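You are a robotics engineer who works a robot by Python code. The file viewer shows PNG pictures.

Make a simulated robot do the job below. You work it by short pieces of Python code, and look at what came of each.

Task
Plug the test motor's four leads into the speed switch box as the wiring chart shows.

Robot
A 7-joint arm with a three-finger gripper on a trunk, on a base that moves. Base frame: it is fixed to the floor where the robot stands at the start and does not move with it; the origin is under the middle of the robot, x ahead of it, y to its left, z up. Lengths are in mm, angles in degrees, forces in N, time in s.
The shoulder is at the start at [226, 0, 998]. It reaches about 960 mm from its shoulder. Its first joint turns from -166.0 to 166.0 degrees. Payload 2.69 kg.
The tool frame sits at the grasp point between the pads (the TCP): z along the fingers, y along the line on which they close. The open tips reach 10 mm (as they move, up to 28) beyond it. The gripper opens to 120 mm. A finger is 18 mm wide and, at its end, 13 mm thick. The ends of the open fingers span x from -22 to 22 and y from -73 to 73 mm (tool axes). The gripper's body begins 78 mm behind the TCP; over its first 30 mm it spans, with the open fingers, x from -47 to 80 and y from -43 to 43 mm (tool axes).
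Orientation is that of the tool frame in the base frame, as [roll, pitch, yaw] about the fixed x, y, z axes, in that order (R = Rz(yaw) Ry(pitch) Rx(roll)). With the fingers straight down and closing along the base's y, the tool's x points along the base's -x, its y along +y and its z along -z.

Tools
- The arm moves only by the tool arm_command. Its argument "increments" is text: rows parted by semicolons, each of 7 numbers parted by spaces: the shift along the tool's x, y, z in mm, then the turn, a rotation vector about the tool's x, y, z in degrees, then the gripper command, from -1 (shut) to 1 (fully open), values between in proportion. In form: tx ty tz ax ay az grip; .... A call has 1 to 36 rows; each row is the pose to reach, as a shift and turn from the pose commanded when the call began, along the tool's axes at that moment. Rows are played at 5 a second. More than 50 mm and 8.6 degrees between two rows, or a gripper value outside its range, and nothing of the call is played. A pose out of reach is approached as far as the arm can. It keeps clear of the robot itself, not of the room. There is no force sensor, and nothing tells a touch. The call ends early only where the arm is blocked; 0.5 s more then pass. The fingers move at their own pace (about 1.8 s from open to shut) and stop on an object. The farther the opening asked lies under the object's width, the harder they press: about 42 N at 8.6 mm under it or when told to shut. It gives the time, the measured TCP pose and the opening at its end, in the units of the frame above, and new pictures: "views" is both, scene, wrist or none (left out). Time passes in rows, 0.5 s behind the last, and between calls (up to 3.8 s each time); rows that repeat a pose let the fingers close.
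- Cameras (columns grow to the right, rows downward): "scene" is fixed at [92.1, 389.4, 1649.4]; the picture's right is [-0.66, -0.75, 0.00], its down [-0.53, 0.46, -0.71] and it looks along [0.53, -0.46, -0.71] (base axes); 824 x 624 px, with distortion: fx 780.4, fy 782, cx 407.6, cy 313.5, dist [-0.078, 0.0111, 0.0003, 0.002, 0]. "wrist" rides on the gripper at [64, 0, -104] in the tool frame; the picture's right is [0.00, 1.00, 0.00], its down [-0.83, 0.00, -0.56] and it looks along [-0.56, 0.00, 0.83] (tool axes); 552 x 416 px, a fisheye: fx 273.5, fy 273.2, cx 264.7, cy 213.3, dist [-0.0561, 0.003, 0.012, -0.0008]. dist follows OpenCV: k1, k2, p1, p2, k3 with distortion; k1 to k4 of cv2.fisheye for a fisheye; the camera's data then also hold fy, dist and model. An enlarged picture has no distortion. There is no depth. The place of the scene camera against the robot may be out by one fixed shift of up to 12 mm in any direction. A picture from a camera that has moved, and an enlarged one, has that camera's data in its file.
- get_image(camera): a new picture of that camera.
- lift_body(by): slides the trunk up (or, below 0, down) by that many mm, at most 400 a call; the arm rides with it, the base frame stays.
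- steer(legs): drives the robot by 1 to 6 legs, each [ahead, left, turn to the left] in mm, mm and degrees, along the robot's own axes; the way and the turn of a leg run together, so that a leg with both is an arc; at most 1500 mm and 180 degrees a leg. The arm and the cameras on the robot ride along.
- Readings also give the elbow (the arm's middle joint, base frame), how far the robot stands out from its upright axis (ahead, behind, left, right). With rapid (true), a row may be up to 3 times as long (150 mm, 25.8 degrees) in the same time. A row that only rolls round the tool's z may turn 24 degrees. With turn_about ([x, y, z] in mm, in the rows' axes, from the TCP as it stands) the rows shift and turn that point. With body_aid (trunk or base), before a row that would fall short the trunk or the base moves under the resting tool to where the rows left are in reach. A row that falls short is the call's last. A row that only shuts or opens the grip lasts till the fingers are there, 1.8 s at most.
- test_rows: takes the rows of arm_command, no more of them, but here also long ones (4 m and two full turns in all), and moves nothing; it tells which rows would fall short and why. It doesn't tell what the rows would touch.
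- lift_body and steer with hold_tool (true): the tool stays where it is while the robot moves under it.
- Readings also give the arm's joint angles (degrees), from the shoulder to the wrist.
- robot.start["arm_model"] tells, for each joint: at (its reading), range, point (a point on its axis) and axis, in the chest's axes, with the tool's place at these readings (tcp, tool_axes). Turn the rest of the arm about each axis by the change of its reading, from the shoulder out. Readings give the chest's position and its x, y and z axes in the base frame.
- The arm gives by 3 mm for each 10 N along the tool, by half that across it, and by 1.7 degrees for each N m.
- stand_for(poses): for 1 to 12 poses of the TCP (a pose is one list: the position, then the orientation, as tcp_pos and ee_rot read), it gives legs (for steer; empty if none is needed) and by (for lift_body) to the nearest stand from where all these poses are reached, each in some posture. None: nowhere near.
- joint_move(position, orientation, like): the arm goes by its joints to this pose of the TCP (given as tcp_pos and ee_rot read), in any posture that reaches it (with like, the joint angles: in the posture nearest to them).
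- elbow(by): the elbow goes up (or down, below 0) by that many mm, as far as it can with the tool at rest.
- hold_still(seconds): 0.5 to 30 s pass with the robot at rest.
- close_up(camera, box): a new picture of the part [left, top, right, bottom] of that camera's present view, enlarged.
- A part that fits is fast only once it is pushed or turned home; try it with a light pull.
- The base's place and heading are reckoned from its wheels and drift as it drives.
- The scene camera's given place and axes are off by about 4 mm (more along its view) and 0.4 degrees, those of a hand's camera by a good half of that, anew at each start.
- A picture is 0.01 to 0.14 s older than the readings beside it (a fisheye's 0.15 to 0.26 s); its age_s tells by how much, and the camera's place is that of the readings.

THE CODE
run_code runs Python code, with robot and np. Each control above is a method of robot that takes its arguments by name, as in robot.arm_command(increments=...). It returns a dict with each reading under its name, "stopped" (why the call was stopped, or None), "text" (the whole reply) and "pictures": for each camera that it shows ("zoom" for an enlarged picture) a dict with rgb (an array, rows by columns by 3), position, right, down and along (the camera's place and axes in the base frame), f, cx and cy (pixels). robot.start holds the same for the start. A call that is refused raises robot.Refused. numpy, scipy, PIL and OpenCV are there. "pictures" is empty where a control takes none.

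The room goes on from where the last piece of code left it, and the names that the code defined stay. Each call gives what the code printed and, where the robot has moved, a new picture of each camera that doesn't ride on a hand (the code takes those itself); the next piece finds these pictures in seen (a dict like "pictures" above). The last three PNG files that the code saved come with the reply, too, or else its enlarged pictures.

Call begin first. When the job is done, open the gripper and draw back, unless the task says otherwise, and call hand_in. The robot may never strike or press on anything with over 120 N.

Request:
begin()

```text
The code runs in /workdir/runs/start0.
clock: 0.0
tcp_pos: [303.7, -292.1, 999.9]
ee_rot: [180.0, 0.1, -180.0]
opening: 120.0
joint angles: [-5.0, 122.3, 59.8, 127.1, -133.0, -91.0, -131.4]
elbow: [518.4, -4.9, 1204.7]
trunk travel left (down, up): [-575.0, 38.0]
robot x, y, heading: [2.1, 1.4, 0.2]
stands out: [602.0, 306.0, 306.0, 373.0]
chest position: [125.2, 0.3, 997.8]
chest axes: [[1.0, 0.0, 0.0], [0.0, 1.0, 0.0], [0.0, 0.0, 1.0]]
at 0 s; pictures: scene
```

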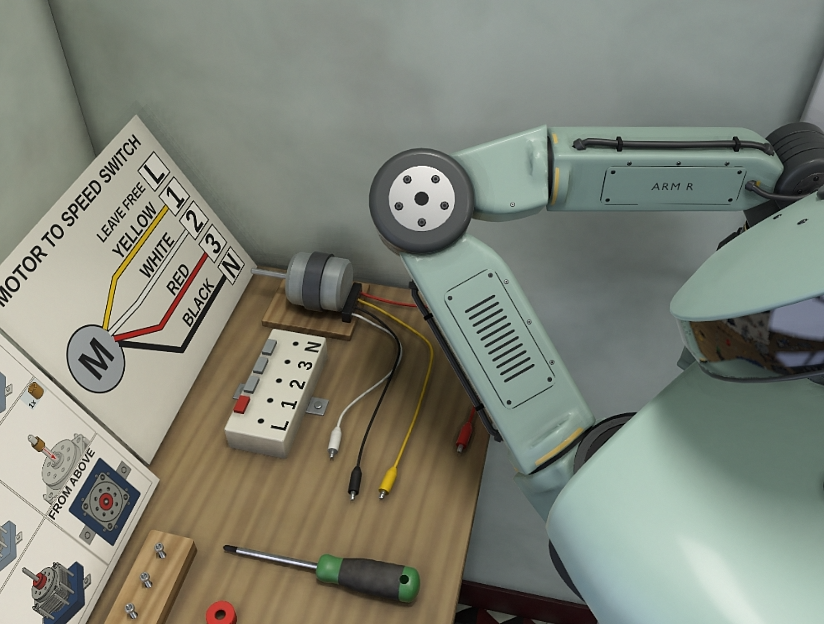

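```python
print(robot.start.keys())
print(robot.start['arm_model'])
print(robot.start['text'])
from PIL import Image
r=robot.close_up(camera='scene',box=[200,230,500,520])
print({k:v for k,v in r['pictures']['zoom'].items() if k!='rgb'})
Image.fromarray(r['pictures']['zoom']['rgb']).save('a.png')
r=robot.close_up(camera='scene',box=[0,110,300,420])
Image.fromarray(r['pictures']['zoom']['rgb']).save('b.png')
r=robot.get_image(camera='wrist')
print({k:v for k,v in r['pictures']['wrist'].items() if k!='rgb'})
Image.fromarray(r['pictures']['wrist']['rgb']).save('c.png')
```

```text
dict_keys(['stopped', 'text', 'clock', 'tcp_pos', 'ee_rot', 'opening', 'joint angles', 'elbow', 'trunk travel left (down, up)', 'robot x, y, heading', 'stands out', 'chest position', 'chest axes', 'pictures', 'arm_model'])
{'at': [-4.99, 122.28, 59.81, 127.1, -133.04, -90.97, -131.41], 'range': [[-164.0, 164.0], [-66.0, 124.0], [-147.0, 147.0], [2.0, 147.0], [-164.0, 164.0], [-115.0, 115.0], [-172.0, 172.0]], 'point': [[100.0, 0.0, 100.0], [100.0, 0.0, 0.0], [191.0, 7.9, 57.7], [396.4, -4.7, 207.2], [339.8, -107.9, 233.3], [177.9, -291.4, 237.4], [177.9, -291.4, 167.4]], 'axis': [[0.0, 0.0, -1.0], [0.087, -0.9962, 0.0], [0.8423, 0.0736, 0.534], [0.5036, -0.4607, -0.7308], [-0.6615, -0.7498, 0.0169], [-0.7499, 0.6616, 0.0], [0.0, 0.0, -1.0]], 'slides': [False, False, False, False, False, False, False], 'tcp': [177.9, -291.4, 2.0], 'tool_axes': [[-1.0, 0.0001, 0.0], [0.0001, 1.0, 0.0], [0.0, 0.0, -1.0]]}
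clock: 0.0
tcp_pos: [303.7, -292.1, 999.9]
ee_rot: [180.0, 0.1, -180.0]
opening: 120.0
joint angles: [-5.0, 122.3, 59.8, 127.1, -133.0, -91.0, -131.4]
elbow: [518.4, -4.9, 1204.7]
trunk travel left (down, up): [-575.0, 38.0]
robot x, y, heading: [2.1, 1.4, 0.2]
stands out: [602.0, 306.0, 306.0, 373.0]
chest position: [125.2, 0.3, 997.8]
chest axes: [[1.0, 0.0, 0.0], [0.0, 1.0, 0.0], [0.0, 0.0, 1.0]]
{'position': array([  92.1,  389.4, 1649.4]), 'right': array([-0.6563, -0.7545,  0.    ]), 'down': array([-0.5326,  0.4632, -0.7084]), 'along': array([ 0.5345, -0.4649, -0.7059]), 'f': 1670.1, 'cx': 537.7, 'cy': 179.6, 'age_s': 0.082}
{'position': array([ 240.1, -292.1, 1103.3]), 'right': array([-2.6e-03,  1.0e+00,  2.0e-04]), 'down': array([0.831 , 0.0021, 0.5563]), 'along': array([ 0.5563,  0.0015, -0.831 ]), 'f': 273.5, 'cx': 264.7, 'cy': 213.3, 'fy': 273.2, 'dist': array([-0.0561,  0.003 ,  0.012 , -0.0008]), 'model': 'fisheye', 'age_s': 0.205}
at 0 s; pictures: a.png, b.png, c.png
```

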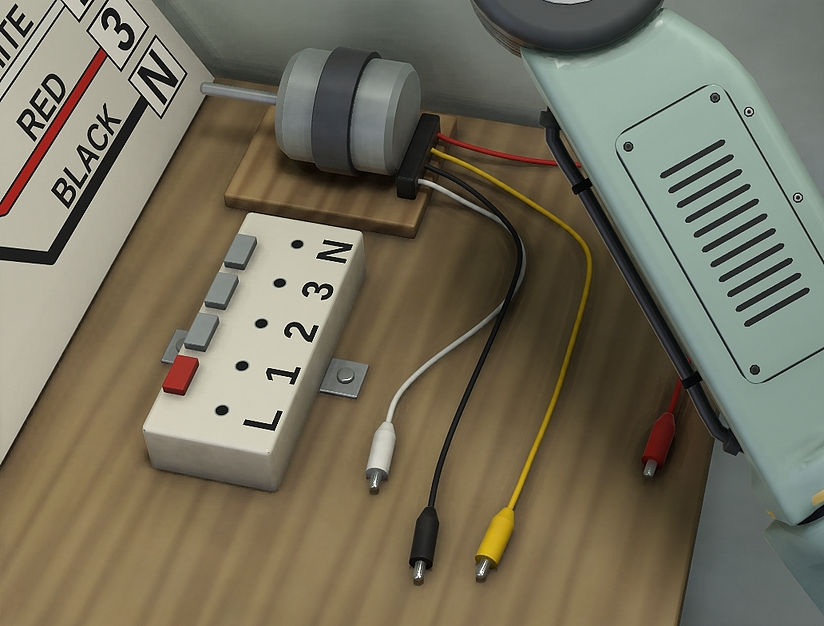

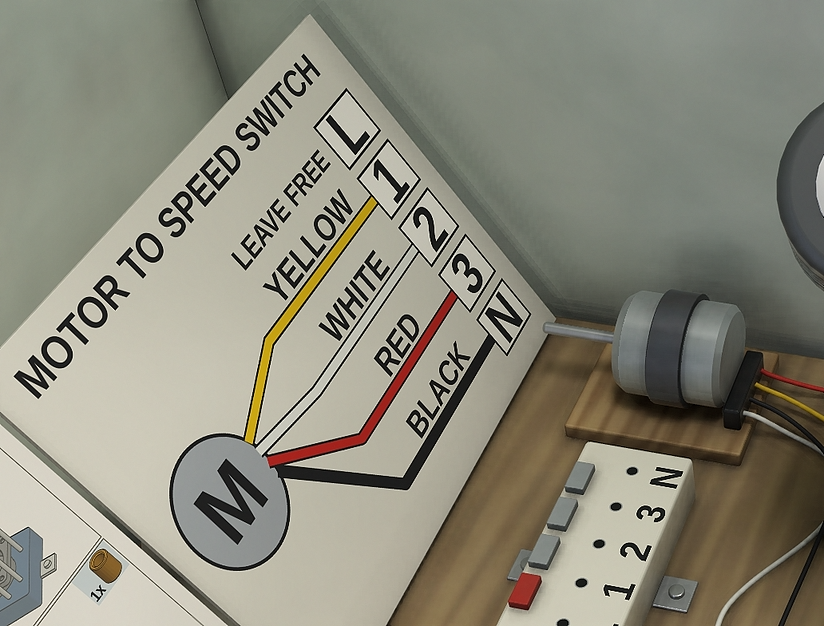

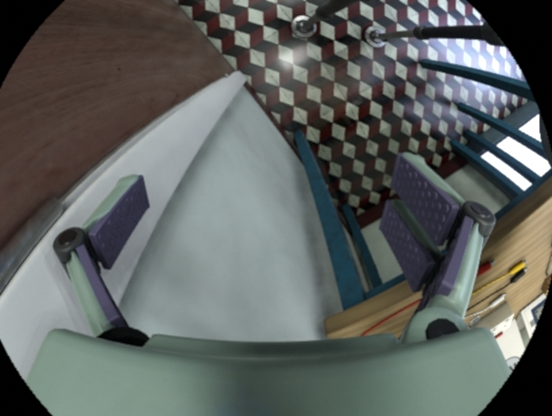

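```python
import cv2
from scipy.spatial.transform import Rotation as Rot
np.set_printoptions(precision=2,suppress=True,linewidth=150)
def ray(p,u,v):
    fx=p['f'];fy=p.get('fy',fx)
    K=np.array([[fx,0,p['cx']],[0,fy,p['cy']],[0,0,1.]])
    pt=np.array([[[u,v]]],float)
    if p.get('model')=='fisheye':
        x,y=cv2.fisheye.undistortPoints(pt,K,np.array(p['dist'],float))[0,0]
    elif 'dist' in p:
        x,y=cv2.undistortPoints(pt,K,np.array(p['dist'],float))[0,0]
    else:
        x,y=(u-p['cx'])/fx,(v-p['cy'])/fy
    d=x*np.array(p['right'])+y*np.array(p['down'])+np.array(p['along'])
    return np.array(p['position'],float),d/np.linalg.norm(d)
def onz(p,u,v,z):
    o,d=ray(p,u,v); return o+d*(z-o[2])/d[2]
def proj(p,X):
    X=np.atleast_2d(np.array(X,float))-p['position']
    c=np.stack([X@p['right'],X@p['down'],X@p['along']],1)
    fx=p['f'];fy=p.get('fy',fx)
    K=np.array([[fx,0,p['cx']],[0,fy,p['cy']],[0,0,1.]])
    if p.get('model')=='fisheye':
        return cv2.fisheye.projectPoints(c[None],np.zeros(3),np.zeros(3),K,np.array(p['dist'],float))[0][0]
    return cv2.projectPoints(c,np.zeros(3),np.zeros(3),K,np.array(p.get('dist',[0,0,0,0,0]),float))[0][:,0]
def tri(obs):
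    A=np.zeros((3,3));b=np.zeros(3);rs=[]
    for p,u,v in obs:
        o,d=ray(p,u,v);M=np.eye(3)-np.outer(d,d);A+=M;b+=M@o;rs.append((o,M))
    X=np.linalg.solve(A,b)
    return X,[round(float(np.linalg.norm(M@(X-o))),2) for o,M in rs]
S0=robot.start['pictures']['scene']
print({k:v for k,v in S0.items() if k!='rgb'})
for z in (750,800,850,900):
    print(z)
    for n,(u,v) in dict(white=(334,440),black=(355,482),yellow=(388,481),red=(464,435),L=(261,421),N=(296,346),edge1=(489,440),edge2=(455,620),chart=(256,264),chart2=(150,465),motor=(320,300)).items():
        print('  ',n,onz(S0,u,v,z))
```

```text
{'position': array([  92.1,  389.4, 1649.4]), 'right': array([-0.66, -0.75,  0.  ]), 'down': array([-0.53,  0.46, -0.71]), 'along': array([ 0.53, -0.46, -0.71]), 'f': 780.4, 'cx': 407.6, 'cy': 313.5, 'fy': 782.0, 'dist': array([-0.08,  0.01,  0.  ,  0.  ,  0.  ]), 'model': 'radial', 'age_s': 0.082}
750
   white [651.15  40.61 750.  ]
   black [577.58  61.17 750.  ]
   yellow [549.69  26.52 750.  ]
   red [ 537.42 -103.61  750.  ]
   L [746.61 100.25 750.  ]
   N [833.75 -23.28 750.  ]
   edge1 [ 508.05 -124.13  750.  ]
   edge2 [350.18  91.06 750.  ]
   chart [1039.9  -83.   750. ]
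   chart2 [783.66 260.01 750.  ]
   motor [ 892.77 -113.78  750.  ]
800
   white [620.08  60.   800.  ]
   black [550.59  79.42 800.  ]
   yellow [524.26  46.7  800.  ]
   red [512.67 -76.2  800.  ]
   L [710.22 116.32 800.  ]
   N [792.52  -0.34 800.  ]
   edge1 [484.92 -95.58 800.  ]
   edge2 [335.83 107.65 800.  ]
   chart [987.21 -56.74 800.  ]
   chart2 [745.22 267.21 800.  ]
   motor [848.26 -85.81 800.  ]
850
   white [589.    79.39 850.  ]
   black [523.6   97.67 850.  ]
   yellow [498.82  66.87 850.  ]
   red [487.91 -48.79 850.  ]
   L [673.83 132.4  850.  ]
   N [751.29  22.6  850.  ]
   edge1 [461.8  -67.03 850.  ]
   edge2 [321.48 124.24 850.  ]
   chart [934.52 -30.48 850.  ]
   chart2 [706.77 274.4  850.  ]
   motor [803.75 -57.84 850.  ]
900
   white [557.92  98.78 900.  ]
   black [496.61 115.91 900.  ]
   yellow [473.38  87.04 900.  ]
   red [463.15 -21.39 900.  ]
   L [637.45 148.47 900.  ]
   N [710.06  45.55 900.  ]
   edge1 [438.67 -38.48 900.  ]
   edge2 [307.13 140.82 900.  ]
   chart [881.83  -4.21 900.  ]
   chart2 [668.33 281.59 900.  ]
   motor [759.24 -29.86 900.  ]
at 0 s; pictures: none, as the robot has not moved
```

```python
AM=robot.start['arm_model']
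q_at=np.array(AM['at']);RNG=np.array(AM['range']);PT=np.array(AM['point']);AX=np.array(AM['axis']);AX/=np.linalg.norm(AX,axis=1)[:,None]
def fk(q,chest=None,CA=None):
    R=np.eye(3);t=np.zeros(3);pts=[]
    for i in range(7):
        pts.append(R@PT[i]+t)
        Ri=Rot.from_rotvec(AX[i]*np.radians(q[i]-q_at[i])).as_matrix()
        ti=PT[i]-Ri@PT[i]
        t=R@ti+t;R=R@Ri
    p=R@np.array(AM['tcp'])+t;Rt=R@np.array(AM['tool_axes']).T
    chest=np.array(ST['chest position']) if chest is None else np.array(chest)
    CA=np.array(ST['chest axes']).T if CA is None else CA
    return CA@p+chest,CA@Rt,np.array(pts)@CA.T+chest
ST=robot.start
def Rof(e): return Rot.from_euler('xyz',e,degrees=True).as_matrix()
def eof(R): return Rot.from_matrix(R).as_euler('xyz',degrees=True)
def cur(): return np.array(ST['tcp_pos'],float),Rof(ST['ee_rot'])
GRIP=1.0
def g_of(mm): return mm/60.-1
def rows_for(way,step=30,astep=6,start=None):
    p0,R0=cur() if start is None else start
    rows=[];pp,RR=p0,R0
    for w in way:
        p,R=np.array(w[0],float),w[1]; g=w[2] if len(w)>2 else GRIP
        rv=Rot.from_matrix(RR.T@R).as_rotvec()
        n=max(1,int(np.ceil(max(np.linalg.norm(p-pp)/step,np.degrees(np.linalg.norm(rv))/astep))))
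        for k in range(1,n+1):
            pk=pp+(p-pp)*k/n;Rk=RR@Rot.from_rotvec(rv*k/n).as_matrix()
            rows.append(list(R0.T@(pk-p0))+list(np.degrees(Rot.from_matrix(R0.T@Rk).as_rotvec()))+[g])
        pp,RR=p,R
    return rows
def txt(rows): return '; '.join(' '.join('%.3f'%x for x in r) for r in rows)
def show(r):
    print({k:r[k] for k in ('stopped','clock','tcp_pos','ee_rot','opening','joint angles','elbow','chest position','robot x, y, heading') if k in r})
def go(way,step=30,astep=6,views='none',**kw):
    global ST
    rows=rows_for(way,step,astep)
    assert len(rows)<=36,len(rows)
    r=robot.arm_command(increments=txt(rows),views=views,**kw);ST=r;show(r);return r
def test(way,step=30,astep=6):
    r=robot.test_rows(increments=txt(rows_for(way,step,astep)));print(r['text']);return r
def Rdown(yaw,tilt=0):
    # -tool x points along heading yaw; tilt: fingers lean toward that heading
    a=np.array([np.cos(np.radians(yaw)),np.sin(np.radians(yaw)),0]);Z=np.array([0,0,1.]);t=np.radians(tilt)
    z=a*np.sin(t)-Z*np.cos(t);x=-a*np.cos(t)-Z*np.sin(t)*(-1)*(-1)
    x=-(a*np.cos(t)+Z*np.sin(t))
    return np.stack([x,np.cross(z,x),z],1)
print(fk(q_at))
print(Rdown(0,0),Rdown(0,70))
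test([([400,-150,1040],Rdown(20,0)),([520,0,1040],Rdown(36,0))])
```

```text
(array([ 303.1, -291.1,  999.8]), array([[-1.,  0.,  0.],
       [ 0.,  1.,  0.],
       [ 0.,  0., -1.]]), array([[ 225.2,    0.3, 1097.8],
       [ 225.2,    0.3,  997.8],
       [ 316.2,    8.2, 1055.5],
       [ 521.6,   -4.4, 1205. ],
       [ 465. , -107.6, 1231.1],
       [ 303.1, -291.1, 1235.2],
       [ 303.1, -291.1, 1165.2]]))
[[-1. -0.  0.]
 [-0.  1.  0.]
 [-0.  0. -1.]] [[-0.34 -0.    0.94]
 [-0.    1.    0.  ]
 [-0.94  0.   -0.34]]
every row is in reach
at 0 s; pictures: scene
```

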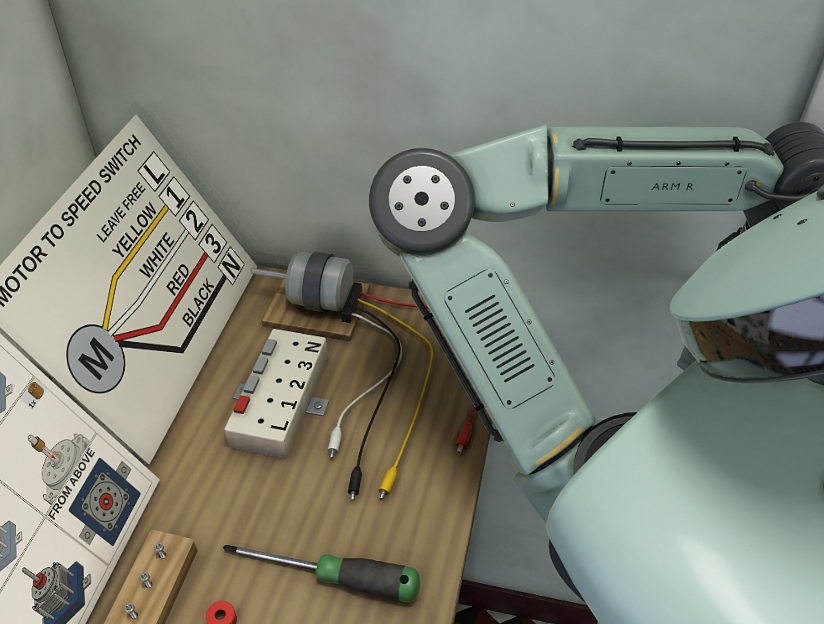

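```python
PICS={}
def snap(name,cam='wrist',box=None,save=True):
    if box is None: p=robot.get_image(camera=cam)['pictures'][cam]
    else: p=robot.close_up(camera=cam,box=[int(round(b)) for b in box])['pictures']['zoom']
    PICS[name]=p
    if save: Image.fromarray(p['rgb']).save(name+'.png')
    return p
r=go([([400,-150,1040],Rdown(20,0)),([520,0,1040],Rdown(36,0))])
snap('w1')
print(fk(ST['joint angles'])[0])
```

```text
{'stopped': None, 'clock': 3.1, 'tcp_pos': [520.7, 2.6, 1041.4], 'ee_rot': [179.9, -0.6, -144.0], 'opening': 120.0, 'joint angles': [-69.1, 109.4, 50.4, 122.6, -130.3, -109.1, -103.7], 'elbow': [369.7, 300.6, 1137.5], 'chest position': [126.4, -0.1, 996.0], 'robot x, y, heading': [2.1, 1.4, 0.2]}
[ 520.61    2.45 1040.5 ]
at 3 s; pictures: scene, w1.png
```

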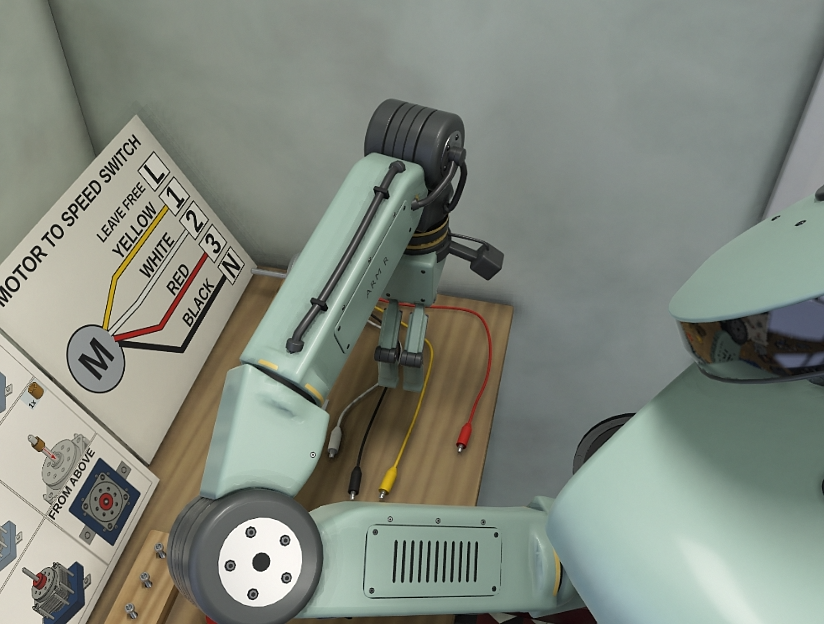

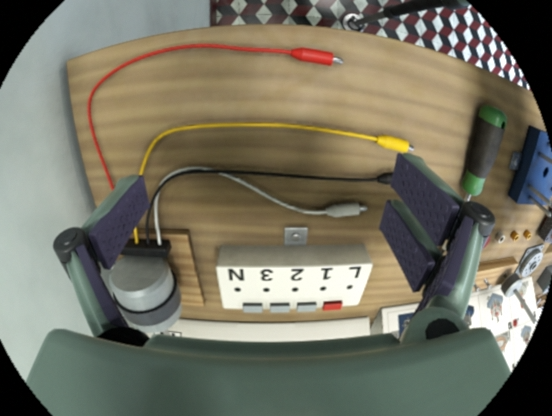

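```python
snap('w1box',box=[205,215,385,330])
snap('w1pl',box=[280,30,440,230])
W=PICS['w1']
for n,(a,b) in dict(L=((261,421),(349,287)),N=((296,346),(237,289)),red=((460,451),(343,62)),white=((332,458),(367,208)),corner=((513,305),(67,61)),screw=((317,406),(296,236))).items():
    print(n,tri([(S0,*a),(W,*b)]))
```

```text
L (array([594.07, 167.25, 957.98]), [0.96, 0.96])
N (array([665.79,  70.36, 954.75]), [0.69, 0.69])
red (array([434.48,  13.19, 930.47]), [0.99, 0.99])
white (array([521.04, 126.24, 928.71]), [0.99, 0.99])
corner (array([ 554.01, -196.28,  935.45]), [0.68, 0.68])
screw (array([593.72,  93.33, 922.98]), [1.76, 1.76])
at 3 s; pictures: w1box.png, w1pl.png
```

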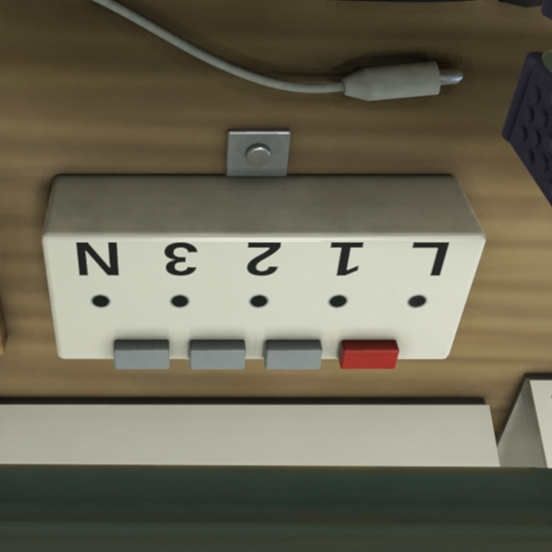

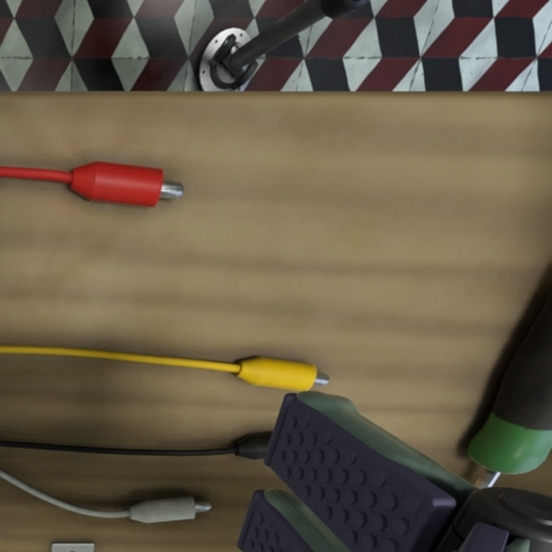

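```python
p=PICS['w1pl']
for n,(u,v) in dict(r_back=(71,180),r_tap=(94,183),r_sh=(161,188),r_tip=(183,191),r_a=(130,165),r_b=(127,204),pa=(172,182),pb=(171,198),y_back=(238,368),y_sh=(316,377),y_tip=(329,379)).items():
    print(n,onz(p,u,v,930.5))
P,R=cur()
GRIP=g_of(11)
r=go([([520,0,1060],R,1.0),([520,0,1060],R,GRIP),([520,0,1060],R,GRIP)])
snap('w2')
snap('s2',cam='scene',box=[330,230,510,410])
snap('w2z',box=[195,110,335,330])
```

```text
r_back [455.06 -22.89 930.5 ]
r_tap [450.83 -15.57 930.5 ]
r_sh [437.54   5.15 930.5 ]
r_tip [433.44  12.31 930.5 ]
r_a [439.21  -8.71 930.5 ]
r_b [448.48  -1.45 930.5 ]
pa [433.89   7.07 930.5 ]
pb [437.54  10.34 930.5 ]
y_back [464.3   79.66 930.5 ]
y_sh [446.56 110.65 930.5 ]
y_tip [443.71 116.07 930.5 ]
{'stopped': None, 'clock': 5.4, 'tcp_pos': [519.5, -0.1, 1059.4], 'ee_rot': [179.7, 0.0, -144.0], 'opening': 11.1, 'joint angles': [-68.3, 111.2, 48.8, 120.4, -131.7, -110.4, -103.9], 'elbow': [372.5, 293.4, 1148.6], 'chest position': [126.2, -0.1, 996.1], 'robot x, y, heading': [2.1, 1.4, 0.2]}
at 5 s; pictures: scene, w2.png, s2.png, w2z.png
```

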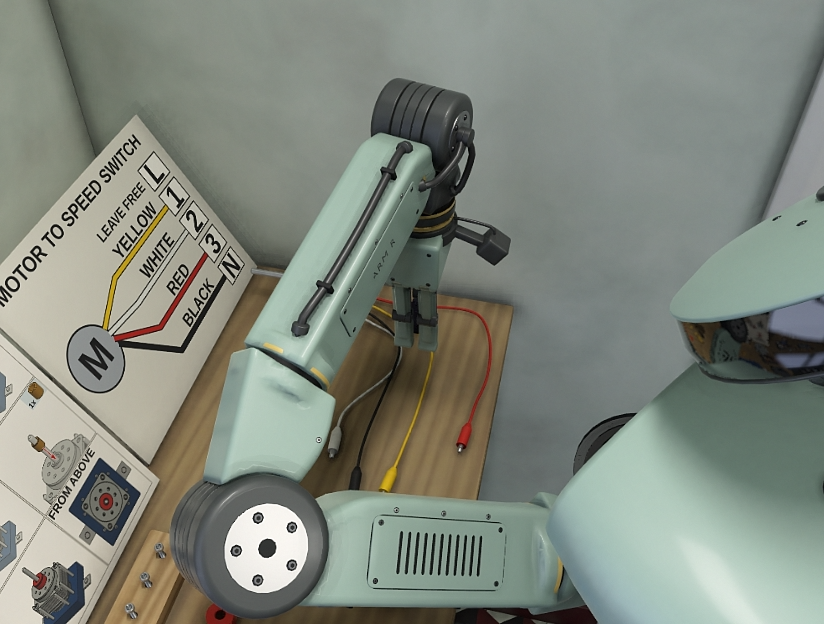

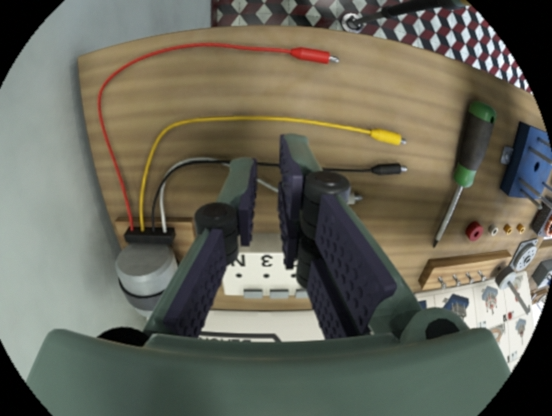

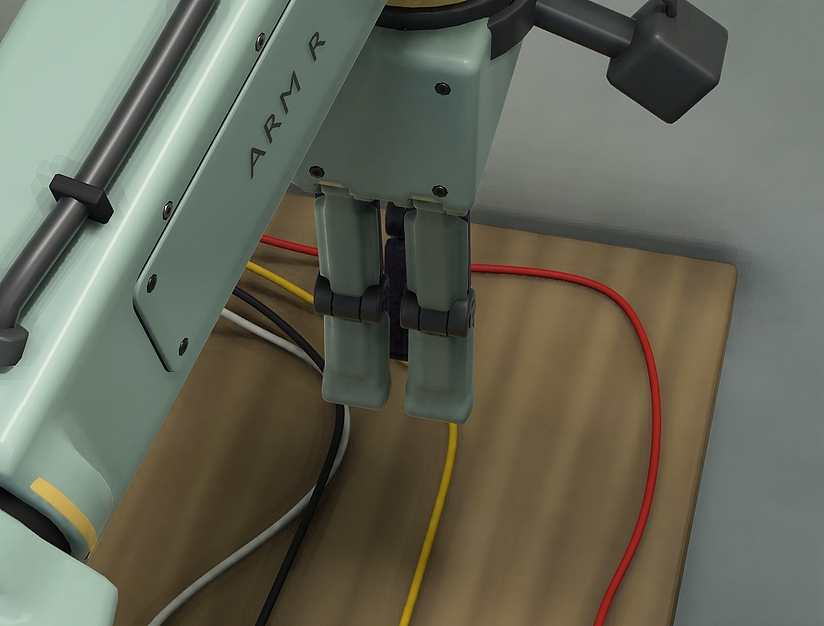

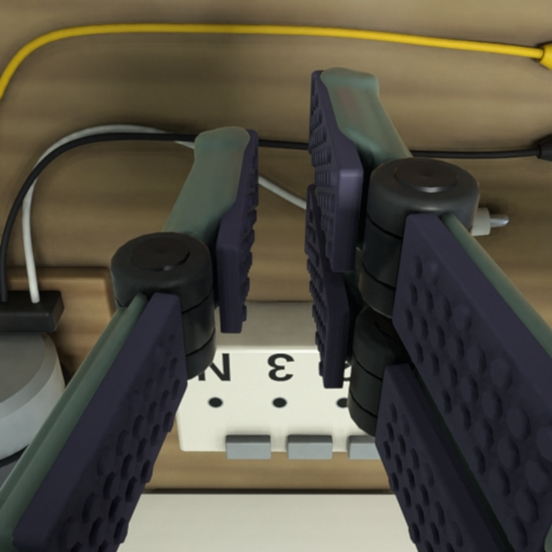

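```python
from scipy.optimize import least_squares
HD=36.5
U=np.array([np.cos(np.radians(HD)),np.sin(np.radians(HD)),0]);V=np.array([-U[1],U[0],0]);Z=np.array([0,0,1.])
def uv(u,v,z): return u*U+v*V+z*Z
def touv(p): p=np.array(p);return np.stack([p@U,p@V,p@Z],-1)
def ik(p,R,q0,chest=None,CA=None,ez=None,w=0.02):
    def f(q):
        pp,RR,pts=fk(q,chest,CA)
        r=list(pp-p)+list(200*Rot.from_matrix(RR.T@R).as_rotvec())+list(w*(q-q0))
        if ez is not None: r.append(0.2*(pts[3][2]-ez))
        return r
    s=least_squares(f,np.clip(q0,RNG[:,0]+1,RNG[:,1]-1),bounds=(RNG[:,0],RNG[:,1]))
    return s.x,np.linalg.norm(s.fun[:6]),fk(s.x,chest,CA)[2]
def stand(u,v,h,z=998):
    CA=Rot.from_euler('z',h,degrees=True).as_matrix()
    return uv(u,v,z)+CA@np.array([124,0,0]),CA
rng=np.random.default_rng(0)
poses=dict(pick_red=(uv(355,-278,954),Rdown(HD+85,3)),pick_blk=(uv(455,-175,954),Rdown(HD+90,3)),insN=(uv(555,-339,980),Rdown(HD+180,-87)),ins1=(uv(555,-249,980),Rdown(HD+180,-87)))
for sd in [(0,0,0),(-200,0,0),(-250,0,HD),(-250,100,0)]:
    ch,CA=stand(*sd);print('stand',sd,'shoulder',touv(ch+CA@[100,0,0]))
    for n,(p,R) in poses.items():
        sols=[]
        for k in range(14):
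            q0=rng.uniform(RNG[:,0],RNG[:,1])
            q,e,pts=ik(p,R,q0,ch,CA,ez=1130,w=0.001)
            if e<1 and not any(np.abs(q-s).max()<15 for s in sols):
                sols.append(q);print('   ',n,np.round(q),'elbow',np.round(touv(pts[3])))
```

```text
stand (0, 0, 0) shoulder [ 180.06 -133.24  998.  ]
    pick_red [ 85. 108. -54. 142. -48.  94. 123.] elbow [  27. -433. 1130.]
    pick_red [ 85. 108. -54. 142. 132. -94. -57.] elbow [  27. -433. 1130.]
    pick_red [ -74.  108.   54.  142. -130.  -99.  163.] elbow [ 463.   50. 1130.]
    pick_blk [-101.  109.   60.  135.   56.   99.   12.] elbow [ 354.  155. 1130.]
    pick_blk [-101.  109.   60.  135. -124.  -99. -168.] elbow [ 354.  155. 1130.]
    pick_blk [ 50. 109. -60. 135. -54.  94. 146.] elbow [ 232. -466. 1130.]
stand (-200, 0, 0) shoulder [ -19.94 -133.24  998.  ]
    pick_red [ 49. 110. -72. 115. 118. -95. -50.] elbow [  42. -464. 1130.]
    pick_red [-76. 110.  72. 115.  65. 100.  15.] elbow [ 260.   54. 1130.]
    pick_red [ 49. 110. -72. 115. -62.  95. 130.] elbow [  42. -464. 1130.]
    pick_red [ -76.  110.   72.  115. -115. -100. -165.] elbow [ 260.   54. 1130.]
    pick_blk [ 24. 110. -78. 100. 115. -95. -46.] elbow [ 175. -408. 1130.]
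    pick_blk [-84. 110.  78. 100.  69. 100.  34.] elbow [ 231.   91. 1130.]
    pick_blk [ 24. 110. -78. 100. -65.  95. 134.] elbow [ 175. -408. 1130.]
    pick_blk [ -84.  110.   78.  100. -111. -100. -146.] elbow [ 231.   91. 1130.]
    insN [-65. 113. 104. 125. -15. -90.  66.] elbow [ 292.   -6. 1130.]
    insN [  54.  113. -104.  125.  -20.  -35.  -51.] elbow [  11. -468. 1130.]
    ins1 [-81. 113. 102. 132. -10. -82.  67.] elbow [ 243.   77. 1130.]
    ins1 [  46.  113. -102.  132.   -8.  -48.  -61.] elbow [  61. -460. 1130.]
stand (-250, 0, 36.5) shoulder [-26.  -0. 998.]
    pick_red [-17. 110.  78. 100.  68. 100.   8.] elbow [ 305.   63. 1130.]
    pick_red [ 91. 110. -78. 100. -65.  96. 108.] elbow [  -0. -336. 1130.]
    pick_blk [-28. 111.  81.  92.  70. 100.  23.] elbow [ 286.  127. 1130.]
    pick_blk [ 71. 111. -81.  92. -66.  96. 115.] elbow [ 118. -304. 1130.]
    pick_blk [ -28.  111.   81.   92. -110. -100. -157.] elbow [ 286.  127. 1130.]
    pick_blk [ 71. 111. -81.  92. 114. -96. -65.] elbow [ 118. -304. 1130.]
    insN [  94.  113. -110.  107.  -57.  -22.  -13.] elbow [ -15. -337. 1130.]
    insN [ -5. 113. 110. 107. -23. -93.  66.] elbow [ 311.   -5. 1130.]
    insN [  94.  113. -110.  107.  123.   22.  167.] elbow [ -15. -337. 1130.]
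    ins1 [ -20.  113.  105.  119.  162.   91. -114.] elbow [ 300.   85. 1130.]
    ins1 [  92.  113. -105.  119.  -29.  -29.  -42.] elbow [  -3. -336. 1130.]
    ins1 [  92.  113. -105.  119.  151.   29.  138.] elbow [  -3. -336. 1130.]
stand (-250, 100, 0) shoulder [-69.94 -33.24 998.  ]
    pick_red [ 47. 110. -80.  97. -65.  96. 112.] elbow [   4. -362. 1130.]
    pick_red [ -57.  110.   80.   97. -111. -100. -164.] elbow [ 256.   53. 1130.]
    pick_red [-57. 110.  80.  97.  69. 100.  16.] elbow [ 256.   53. 1130.]
    pick_blk [ 25. 111. -84.  85. 113. -96. -64.] elbow [ 120. -311. 1130.]
    pick_blk [ 25. 111. -84.  85. -67.  96. 116.] elbow [ 120. -311. 1130.]
    pick_blk [-65. 111.  84.  85.  71. 100.  32.] elbow [ 240.   98. 1130.]
    pick_blk [ -65.  111.   84.   85. -109. -100. -148.] elbow [ 240.   98. 1130.]
    insN [-46. 113. 111. 105. -21. -86.  66.] elbow [ 266.   -9. 1130.]
    insN [ -46.  113.  111.  105.  159.   86. -114.] elbow [ 266.   -9. 1130.]
    insN [  49.  113. -111.  105.  136.   24.  156.] elbow [ -14. -365. 1130.]
    ins1 [  46.  113. -107.  115.  159.   32.  133.] elbow [   5. -362. 1130.]
    ins1 [  46.  113. -107.  115.  -21.  -32.  -47.] elbow [   5. -362. 1130.]
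    ins1 [-61. 113. 107. 115. -15. -83.  66.] elbow [ 248.   78. 1130.]
    ins1 [ -61.  114.  107.  115.  164.   83. -114.] elbow [ 247.   76. 1133.]
at 5 s; pictures: none, as the robot has not moved
```

```python
GRIP=1.0
way=[([480,150,1100],Rdown(70,10)),([400,300,1100],Rdown(115,20))]
t=test(way)
if 'every row' in t['text']:
    go(way);snap('look1')
```

```text
would fall short: row 5, 6, 7, 8, 9, 10, 11, 12, 13, 14 (row 5: the arm would meet the robot's body; short by 26.0 mm and 6.0 degrees; another posture of the arm reaches the last pose; with body_aid the robot looks for a place from which the rows are in reach)
at 5 s; pictures: scene
```

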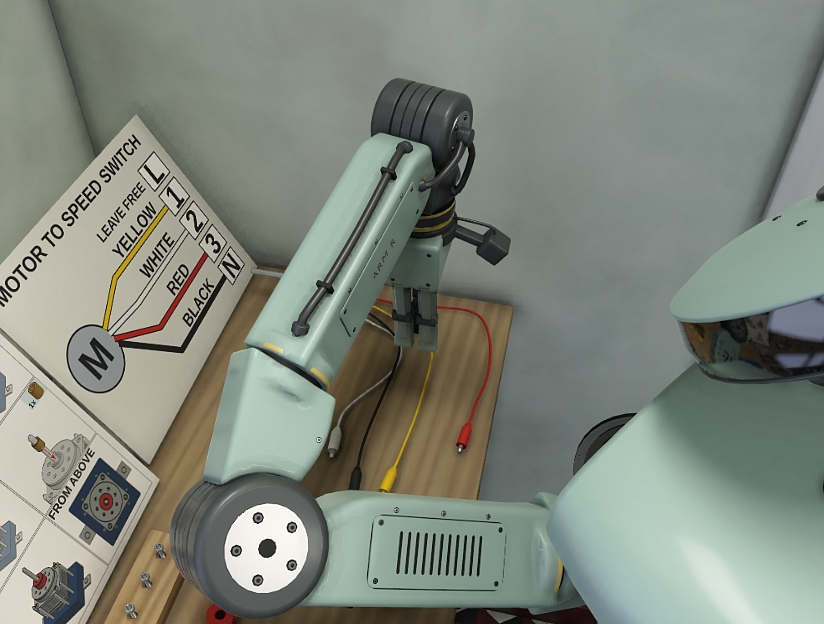

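```python
for way in ([([520,30,1080],Rdown(95,20))],[([520,60,1100],Rdown(105,35))],[([480,0,1080],Rdown(90,0))]):
    t=test(way)
```

```text
would fall short: row 9, 10, 11 (row 9: the arm would meet the robot's body; short by 2.0 mm and 4.0 degrees; another posture of the arm reaches the last pose; with body_aid the robot looks for a place from which the rows are in reach)
would fall short: row 6, 7, 8, 9, 10, 11, 12, 13 (row 6: the arm would meet the robot's body; short by 3.0 mm and 3.0 degrees; another posture of the arm reaches the last pose; with body_aid the robot looks for a place from which the rows are in reach)
every row is in reach
at 5 s; pictures: scene
```

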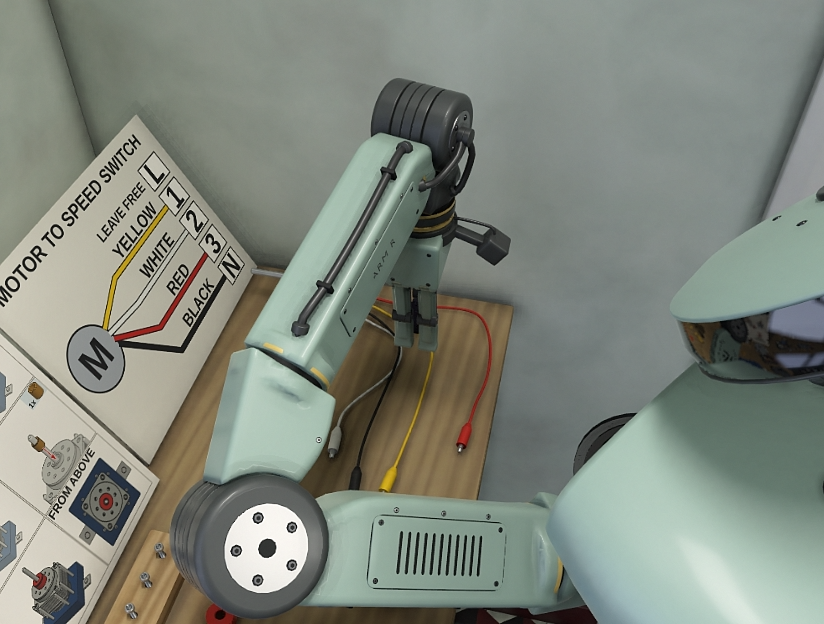

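```python
go([([480,0,1080],Rdown(90,0))]);snap('look1')
```

```text
{'stopped': None, 'clock': 7.9, 'tcp_pos': [479.7, -2.8, 1077.8], 'ee_rot': [179.9, 0.0, -90.1], 'opening': 119.8, 'joint angles': [-75.1, 115.3, 43.6, 123.4, -139.0, -108.2, -157.5], 'elbow': [332.1, 297.4, 1173.6], 'chest position': [125.9, -0.3, 998.4], 'robot x, y, heading': [2.1, 1.4, 0.2]}
at 8 s; pictures: scene, look1.png
```

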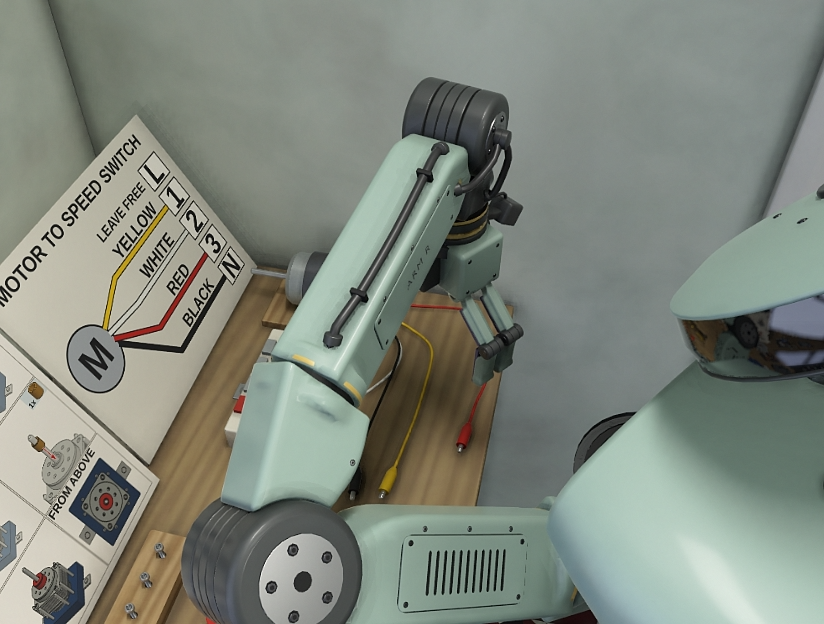

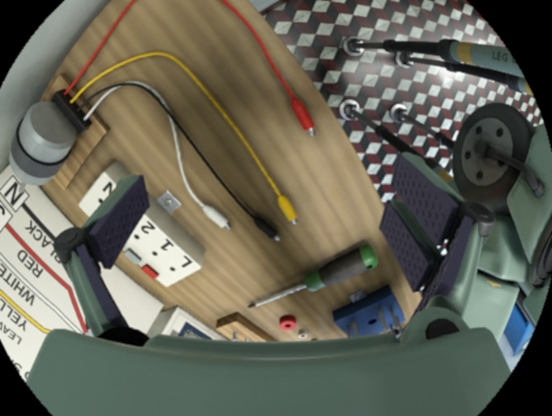

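```python
p=PICS['look1']
print(ray(p,520,325), onz(p,520,325,0))
for uvp in [(352,45),(350,110),(399,112),(402,58),(520,100),(470,10),(400,190)]: print(uvp,onz(p,*uvp,0),touv(onz(p,*uvp,0)))
snap('l1a',box=[330,0,550,200]);snap('l1b',box=[430,230,550,380])
```

```text
(array([ 481.2,  -65.2, 1182.1]), array([-0.8 ,  0.56, -0.21])) [-4085.56  3096.81     0.  ]
(352, 45) [ 108.63 -144.93    0.  ] [   1.11 -181.12    0.  ]
(350, 110) [ 97.39 163.06   0.  ] [175.28  73.15   0.  ]
(399, 112) [-156.94  141.43    0.  ] [-42.03 207.04   0.  ]
(402, 58) [-142.25 -129.49    0.  ] [-191.37  -19.48    0.  ]
(520, 100) [-1099.1   -129.13     0.  ] [-960.33  549.96    0.  ]
(470, 10) [-554.16 -519.      0.  ] [-754.18  -87.58    0.  ]
(400, 190) [-256.44  567.46    0.  ] [131.4  608.69   0.  ]
at 8 s; pictures: l1a.png, l1b.png
```

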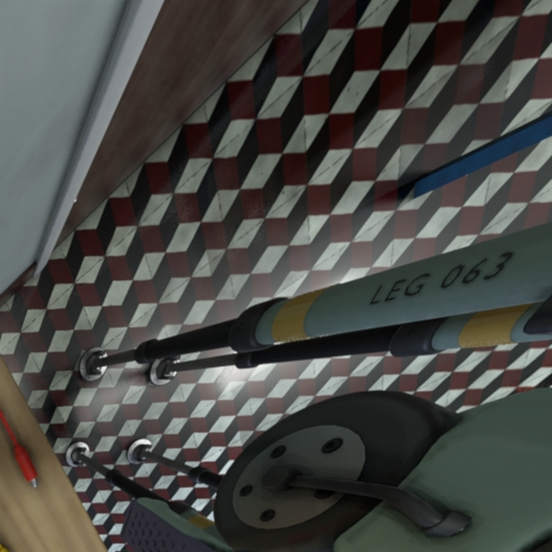

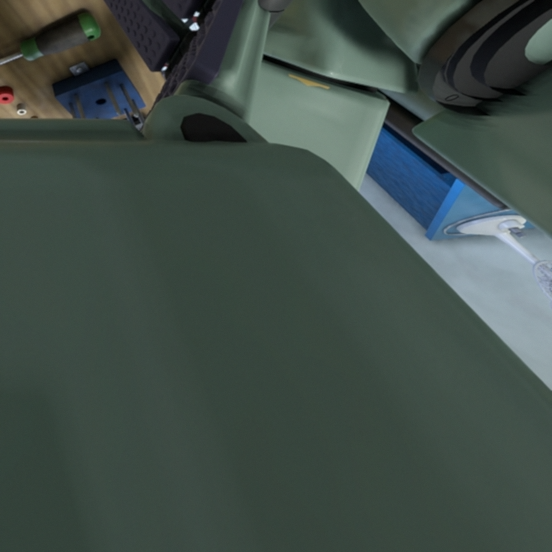

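```python
print(touv(onz(PICS['l1a'],415,192,0)), touv(onz(PICS['l1a'],200,115,0)),touv(onz(PICS['l1a'],35,265,0)))
def ortho(p,z,u0,u1,v0,v1,s):
    us=np.arange(u1,u0,-s);vs=np.arange(v1,v0,-s)
    G=us[:,None,None]*U+vs[None,:,None]*V+z*Z
    m=proj(p,G.reshape(-1,3)).reshape(len(us),len(vs),2).astype(np.float32)
    m[((G-p['position'])@p['along'])<=0]=-10
    return cv2.remap(p['rgb'],m[...,0],m[...,1],cv2.INTER_CUBIC)
im=ortho(PICS['look1'],0,-1500,600,-800,1300,3)
cv2.circle(im,(int((1300-130)/3),int((600+250)/3)),102,(0,255,0),2);cv2.circle(im,(int((1300)/3),int((600)/3)),102,(255,255,0),2)
Image.fromarray(im).save('floor.png')
```

```text
[-877.99   -3.96    0.  ] [-424.73 -484.82    0.  ] [  42.16 -506.65    0.  ]
at 8 s; pictures: floor.png
```

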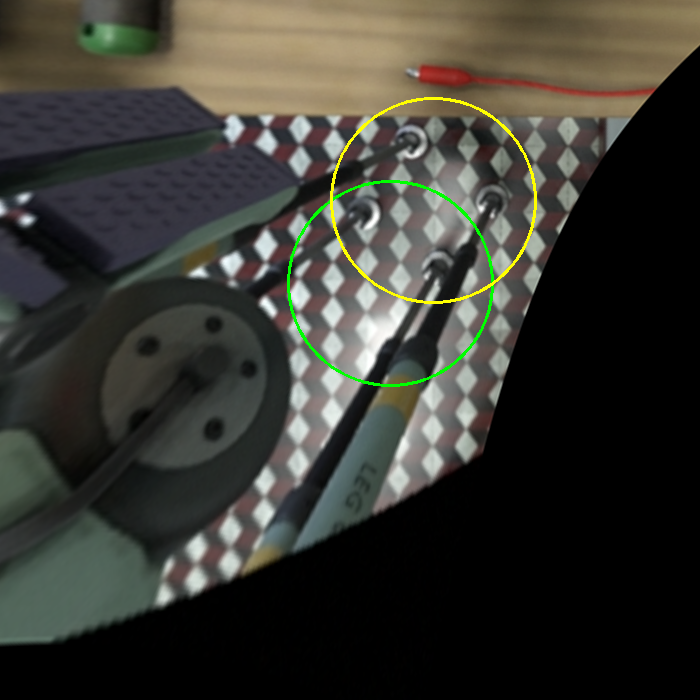

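```python
d=uv(-240,120,0)
r=robot.steer(legs=[[float(d[0]),float(d[1]),0]]);ST=r;print(r['text'])
print({k:v for k,v in r['pictures']['scene'].items() if k!='rgb'})
snap('look2')
```

```text
clock: 10.0
tcp_pos: [222.6, -48.3, 1078.5]
ee_rot: [-180.0, -0.1, -89.8]
opening: 119.8
joint angles: [-75.2, 115.2, 43.5, 123.3, -139.1, -108.1, -157.4]
elbow: [75.4, 251.7, 1174.9]
trunk travel left (down, up): [-576.0, 38.0]
robot x, y, heading: [-252.9, -46.9, 0.2]
stands out: [560.0, 306.0, 366.0, 306.0]
chest position: [-128.0, -48.4, 998.4]
chest axes: [[1.0, 0.0052, 0.0001], [-0.0052, 1.0, 0.0001], [-0.0001, -0.0001, 1.0]]
{'position': array([  92.1,  389.4, 1649.4]), 'right': array([-0.66, -0.75,  0.  ]), 'down': array([-0.53,  0.46, -0.71]), 'along': array([ 0.53, -0.46, -0.71]), 'f': 780.4, 'cx': 407.6, 'cy': 313.5, 'fy': 782.0, 'dist': array([-0.08,  0.01,  0.  ,  0.  ,  0.  ]), 'model': 'radial', 'age_s': 0.091}
at 10 s; pictures: scene, look2.png
```

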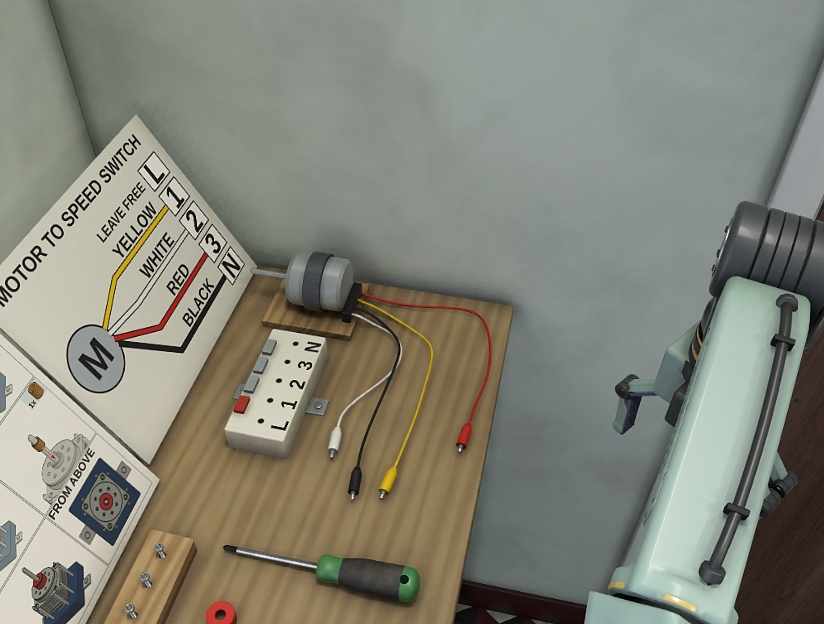

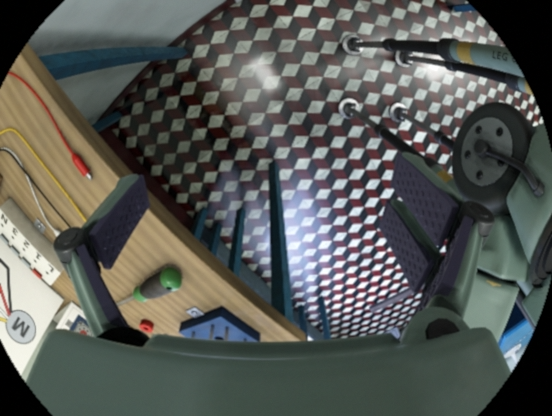

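```python
S1=seen['scene']
q0=np.array(ST['joint angles'])
qg,e,pts=ik(uv(300,-180,1060),Rdown(HD+90,0),np.array([40,112,-70,105,115,-98,-60.]),ez=1140);print(qg,e,touv(pts[3]))
path=[q0,np.array([-68,108,42,100,-115,-85,-140.]),np.array([-50,100,35,85,-70,-50,-120.]),np.array([-30,100,10,80,-15,-40,-100.]),np.array([-10,100,-25,82,40,-50,-85.]),np.array([10,106,-50,92,90,-75,-70.]),qg]
for a,b in zip(path[:-1],path[1:]):
    for s in (0,.33,.66):
        p,R,pts=fk(a+(b-a)*s);print(np.round(a+(b-a)*s),'elbow',np.round(touv(pts[3])),'wrist',np.round(touv(pts[5])),'tcp',np.round(touv(p)),'cam',np.round(touv(p+R@[64,0,-104])))
```

```text
[  46.71  110.13  -57.44  106.72  120.97 -112.65  -53.9 ] 0.0022468008589707584 [  19.3  -347.11 1140.04]
[ -75.  115.   44.  123. -139. -108. -157.] elbow [ 209.  157. 1175.] wrist [ 153. -172. 1313.] tcp [ 152. -173. 1078.] cam [ 114. -224. 1182.]
[ -73.  113.   43.  116. -131. -100. -152.] elbow [ 222.  151. 1162.] wrist [ 191. -161. 1343.] tcp [ 197. -226. 1117.] cam [ 156. -246. 1230.]
[ -70.  110.   43.  108. -123.  -93. -146.] elbow [ 234.  143. 1149.] wrist [ 233. -146. 1366.] tcp [ 253. -267. 1164.] cam [ 204. -258. 1276.]
[ -68.  108.   42.  100. -115.  -85. -140.] elbow [ 246.  134. 1135.] wrist [ 280. -128. 1381.] tcp [ 319. -292. 1217.] cam [ 261. -259. 1319.]
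[ -62.  105.   40.   95. -100.  -73. -133.] elbow [ 265.  106. 1120.] wrist [ 302. -132. 1389.] tcp [ 377. -331. 1287.] cam [ 297. -276. 1361.]
[ -56.  103.   37.   90.  -85.  -62. -127.] elbow [ 281.   76. 1105.] wrist [ 328. -140. 1392.] tcp [ 430. -349. 1359.] cam [ 332. -286. 1396.]
[ -50.  100.   35.   85.  -70.  -50. -120.] elbow [ 293.   42. 1089.] wrist [ 356. -153. 1388.] tcp [ 477. -352. 1422.] cam [ 369. -294. 1421.]
[ -43.  100.   27.   83.  -52.  -47. -113.] elbow [ 297.    6. 1092.] wrist [ 338. -149. 1416.] tcp [ 470. -321. 1508.] cam [ 360. -283. 1470.]
[ -37.  100.   18.   82.  -34.  -43. -107.] elbow [ 298.  -29. 1094.] wrist [ 327. -141. 1437.] tcp [ 464. -272. 1576.] cam [ 361. -262. 1511.]
[ -30.  100.   10.   80.  -15.  -40. -100.] elbow [ 295.  -66. 1095.] wrist [ 324. -130. 1450.] tcp [ 464. -210. 1621.] cam [ 373. -232. 1542.]
[-23. 100.  -2.  81.   3. -43. -95.] elbow [ 289.  -98. 1096.] wrist [ 321.  -96. 1456.] tcp [ 480. -119. 1629.] cam [ 395. -171. 1558.]
[-17. 100. -13.  81.  21. -47. -90.] elbow [ 280. -130. 1095.] wrist [ 334.  -65. 1446.] tcp [ 514.  -31. 1595.] cam [ 434. -108. 1543.]
[-10. 100. -25.  82.  40. -50. -85.] elbow [ 269. -163. 1092.] wrist [ 360.  -42. 1421.] tcp [ 559.   39. 1517.] cam [ 487.  -56. 1492.]
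[ -3. 102. -33.  85.  56. -58. -80.] elbow [ 250. -193. 1102.] wrist [ 357.  -30. 1407.] tcp [ 565.   77. 1436.] cam [ 500.  -26. 1439.]
[  3. 104. -42.  89.  73. -66. -75.] elbow [ 229. -222. 1111.] wrist [ 363.  -24. 1382.] tcp [ 561.   92. 1333.] cam [ 507.  -12. 1365.]
[ 10. 106. -50.  92.  90. -75. -70.] elbow [ 204. -248. 1119.] wrist [ 374.  -27. 1349.] tcp [ 538.   81. 1218.] cam [ 501.  -19. 1277.]
[ 22. 107. -52.  97. 100. -87. -65.] elbow [ 150. -294. 1126.] wrist [ 355.  -81. 1334.] tcp [ 486.  -16. 1150.] cam [ 454. -103. 1228.]
[  34.  109.  -55.  102.  110. -100.  -59.] elbow [  88. -327. 1133.] wrist [ 331. -132. 1317.] tcp [ 406. -105. 1095.] cam [ 386. -180. 1190.]
at 10 s; pictures: none, as the robot has not moved
```

```python
qg,e,pts=ik(uv(330,-180,1035),Rdown(HD+90,0),np.array([40,112,-70,105,115,-98,-60.]),ez=1140);print(qg,e)
for q in path[1:-1]+[qg]:
    p,R,_=fk(q)
    r=robot.joint_move(position=[float(x) for x in p],orientation=[float(x) for x in eof(R)],like=[float(x) for x in q]);ST=r
    print(r['stopped'],r['joint angles'],touv(r['elbow']),touv(r['tcp_pos']))
    if r['stopped'] or np.abs(np.array(r['joint angles'])-q).max()>30: break
snap('w3')
```

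```text
[  44.27  110.61  -63.08  105.02  118.32 -108.55  -55.74] 0.001515845533717024
None [-67.9, 108.1, 42.2, 99.8, -115.1, -84.8, -139.6] [ 244.14  136.44 1132.3 ] [ 319.03 -292.43 1216.5 ]
None [-54.6, 103.7, 40.6, 84.7, -75.3, -44.3, -122.2] [ 279.38   65.71 1113.3 ] [ 475.29 -352.44 1422.8 ]
None [-29.7, 100.1, 9.8, 79.6, -14.8, -39.7, -99.6] [ 294.    -67.02 1092.1 ] [ 463.94 -209.07 1621.9 ]
None [4.0, 108.5, -40.3, 82.5, 45.9, -38.7, -67.7] [ 218.7  -219.05 1138.3 ] [ 558.06   41.36 1516.  ]
None [9.3, 105.2, -49.2, 92.1, 89.1, -75.9, -69.8] [ 208.85 -245.48 1115.6 ] [ 535.23   83.64 1218.3 ]
None [44.5, 111.0, -63.0, 105.0, 118.8, -108.3, -55.9] [  32.45 -338.62 1143.2 ] [ 327.8  -178.37 1037.4 ]
at 21 s; pictures: scene, w3.png
```

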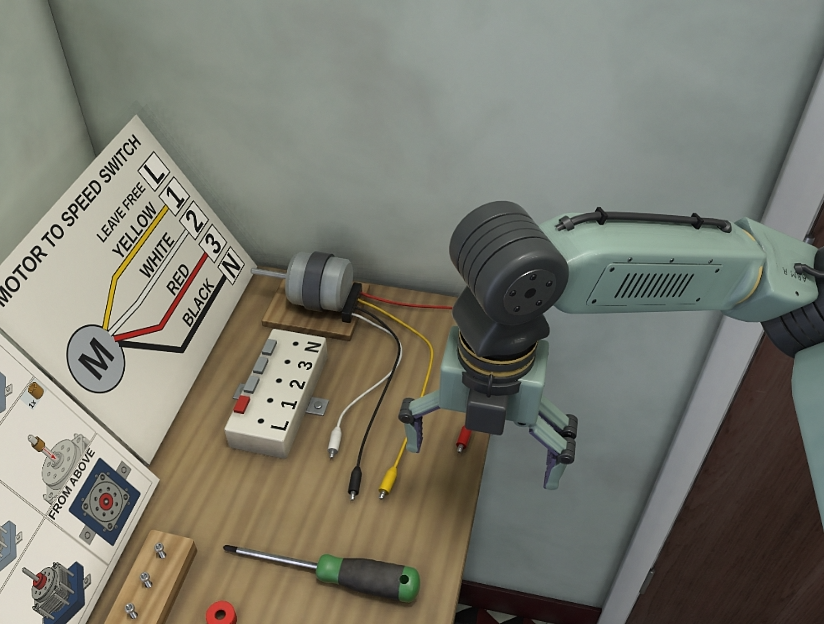

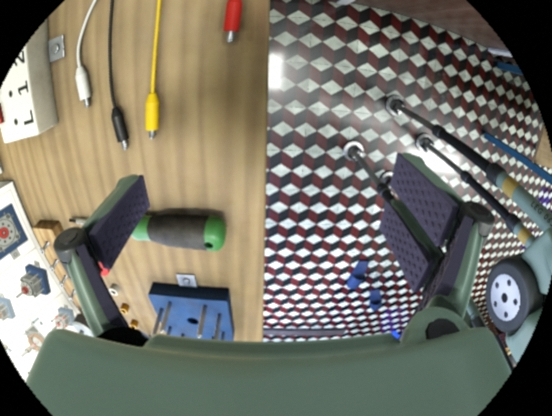

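```python
p=snap('s3',cam='scene',box=[380,190,620,500])
P,R=cur()
im=p['rgb'].copy()
for x in (-47,-25,0):
  for z in (-78,-108,-138):
    for y in (-43,0,43):
        u,v=proj(p,P+R@[x,y,z])[0];cv2.circle(im,(int(u),int(v)),2,{-47:(255,0,0),-25:(0,255,0),0:(0,0,255)}[x],-1)
Image.fromarray(im).save('s3.png')
```

```text
at 21 s; pictures: s3.png
```

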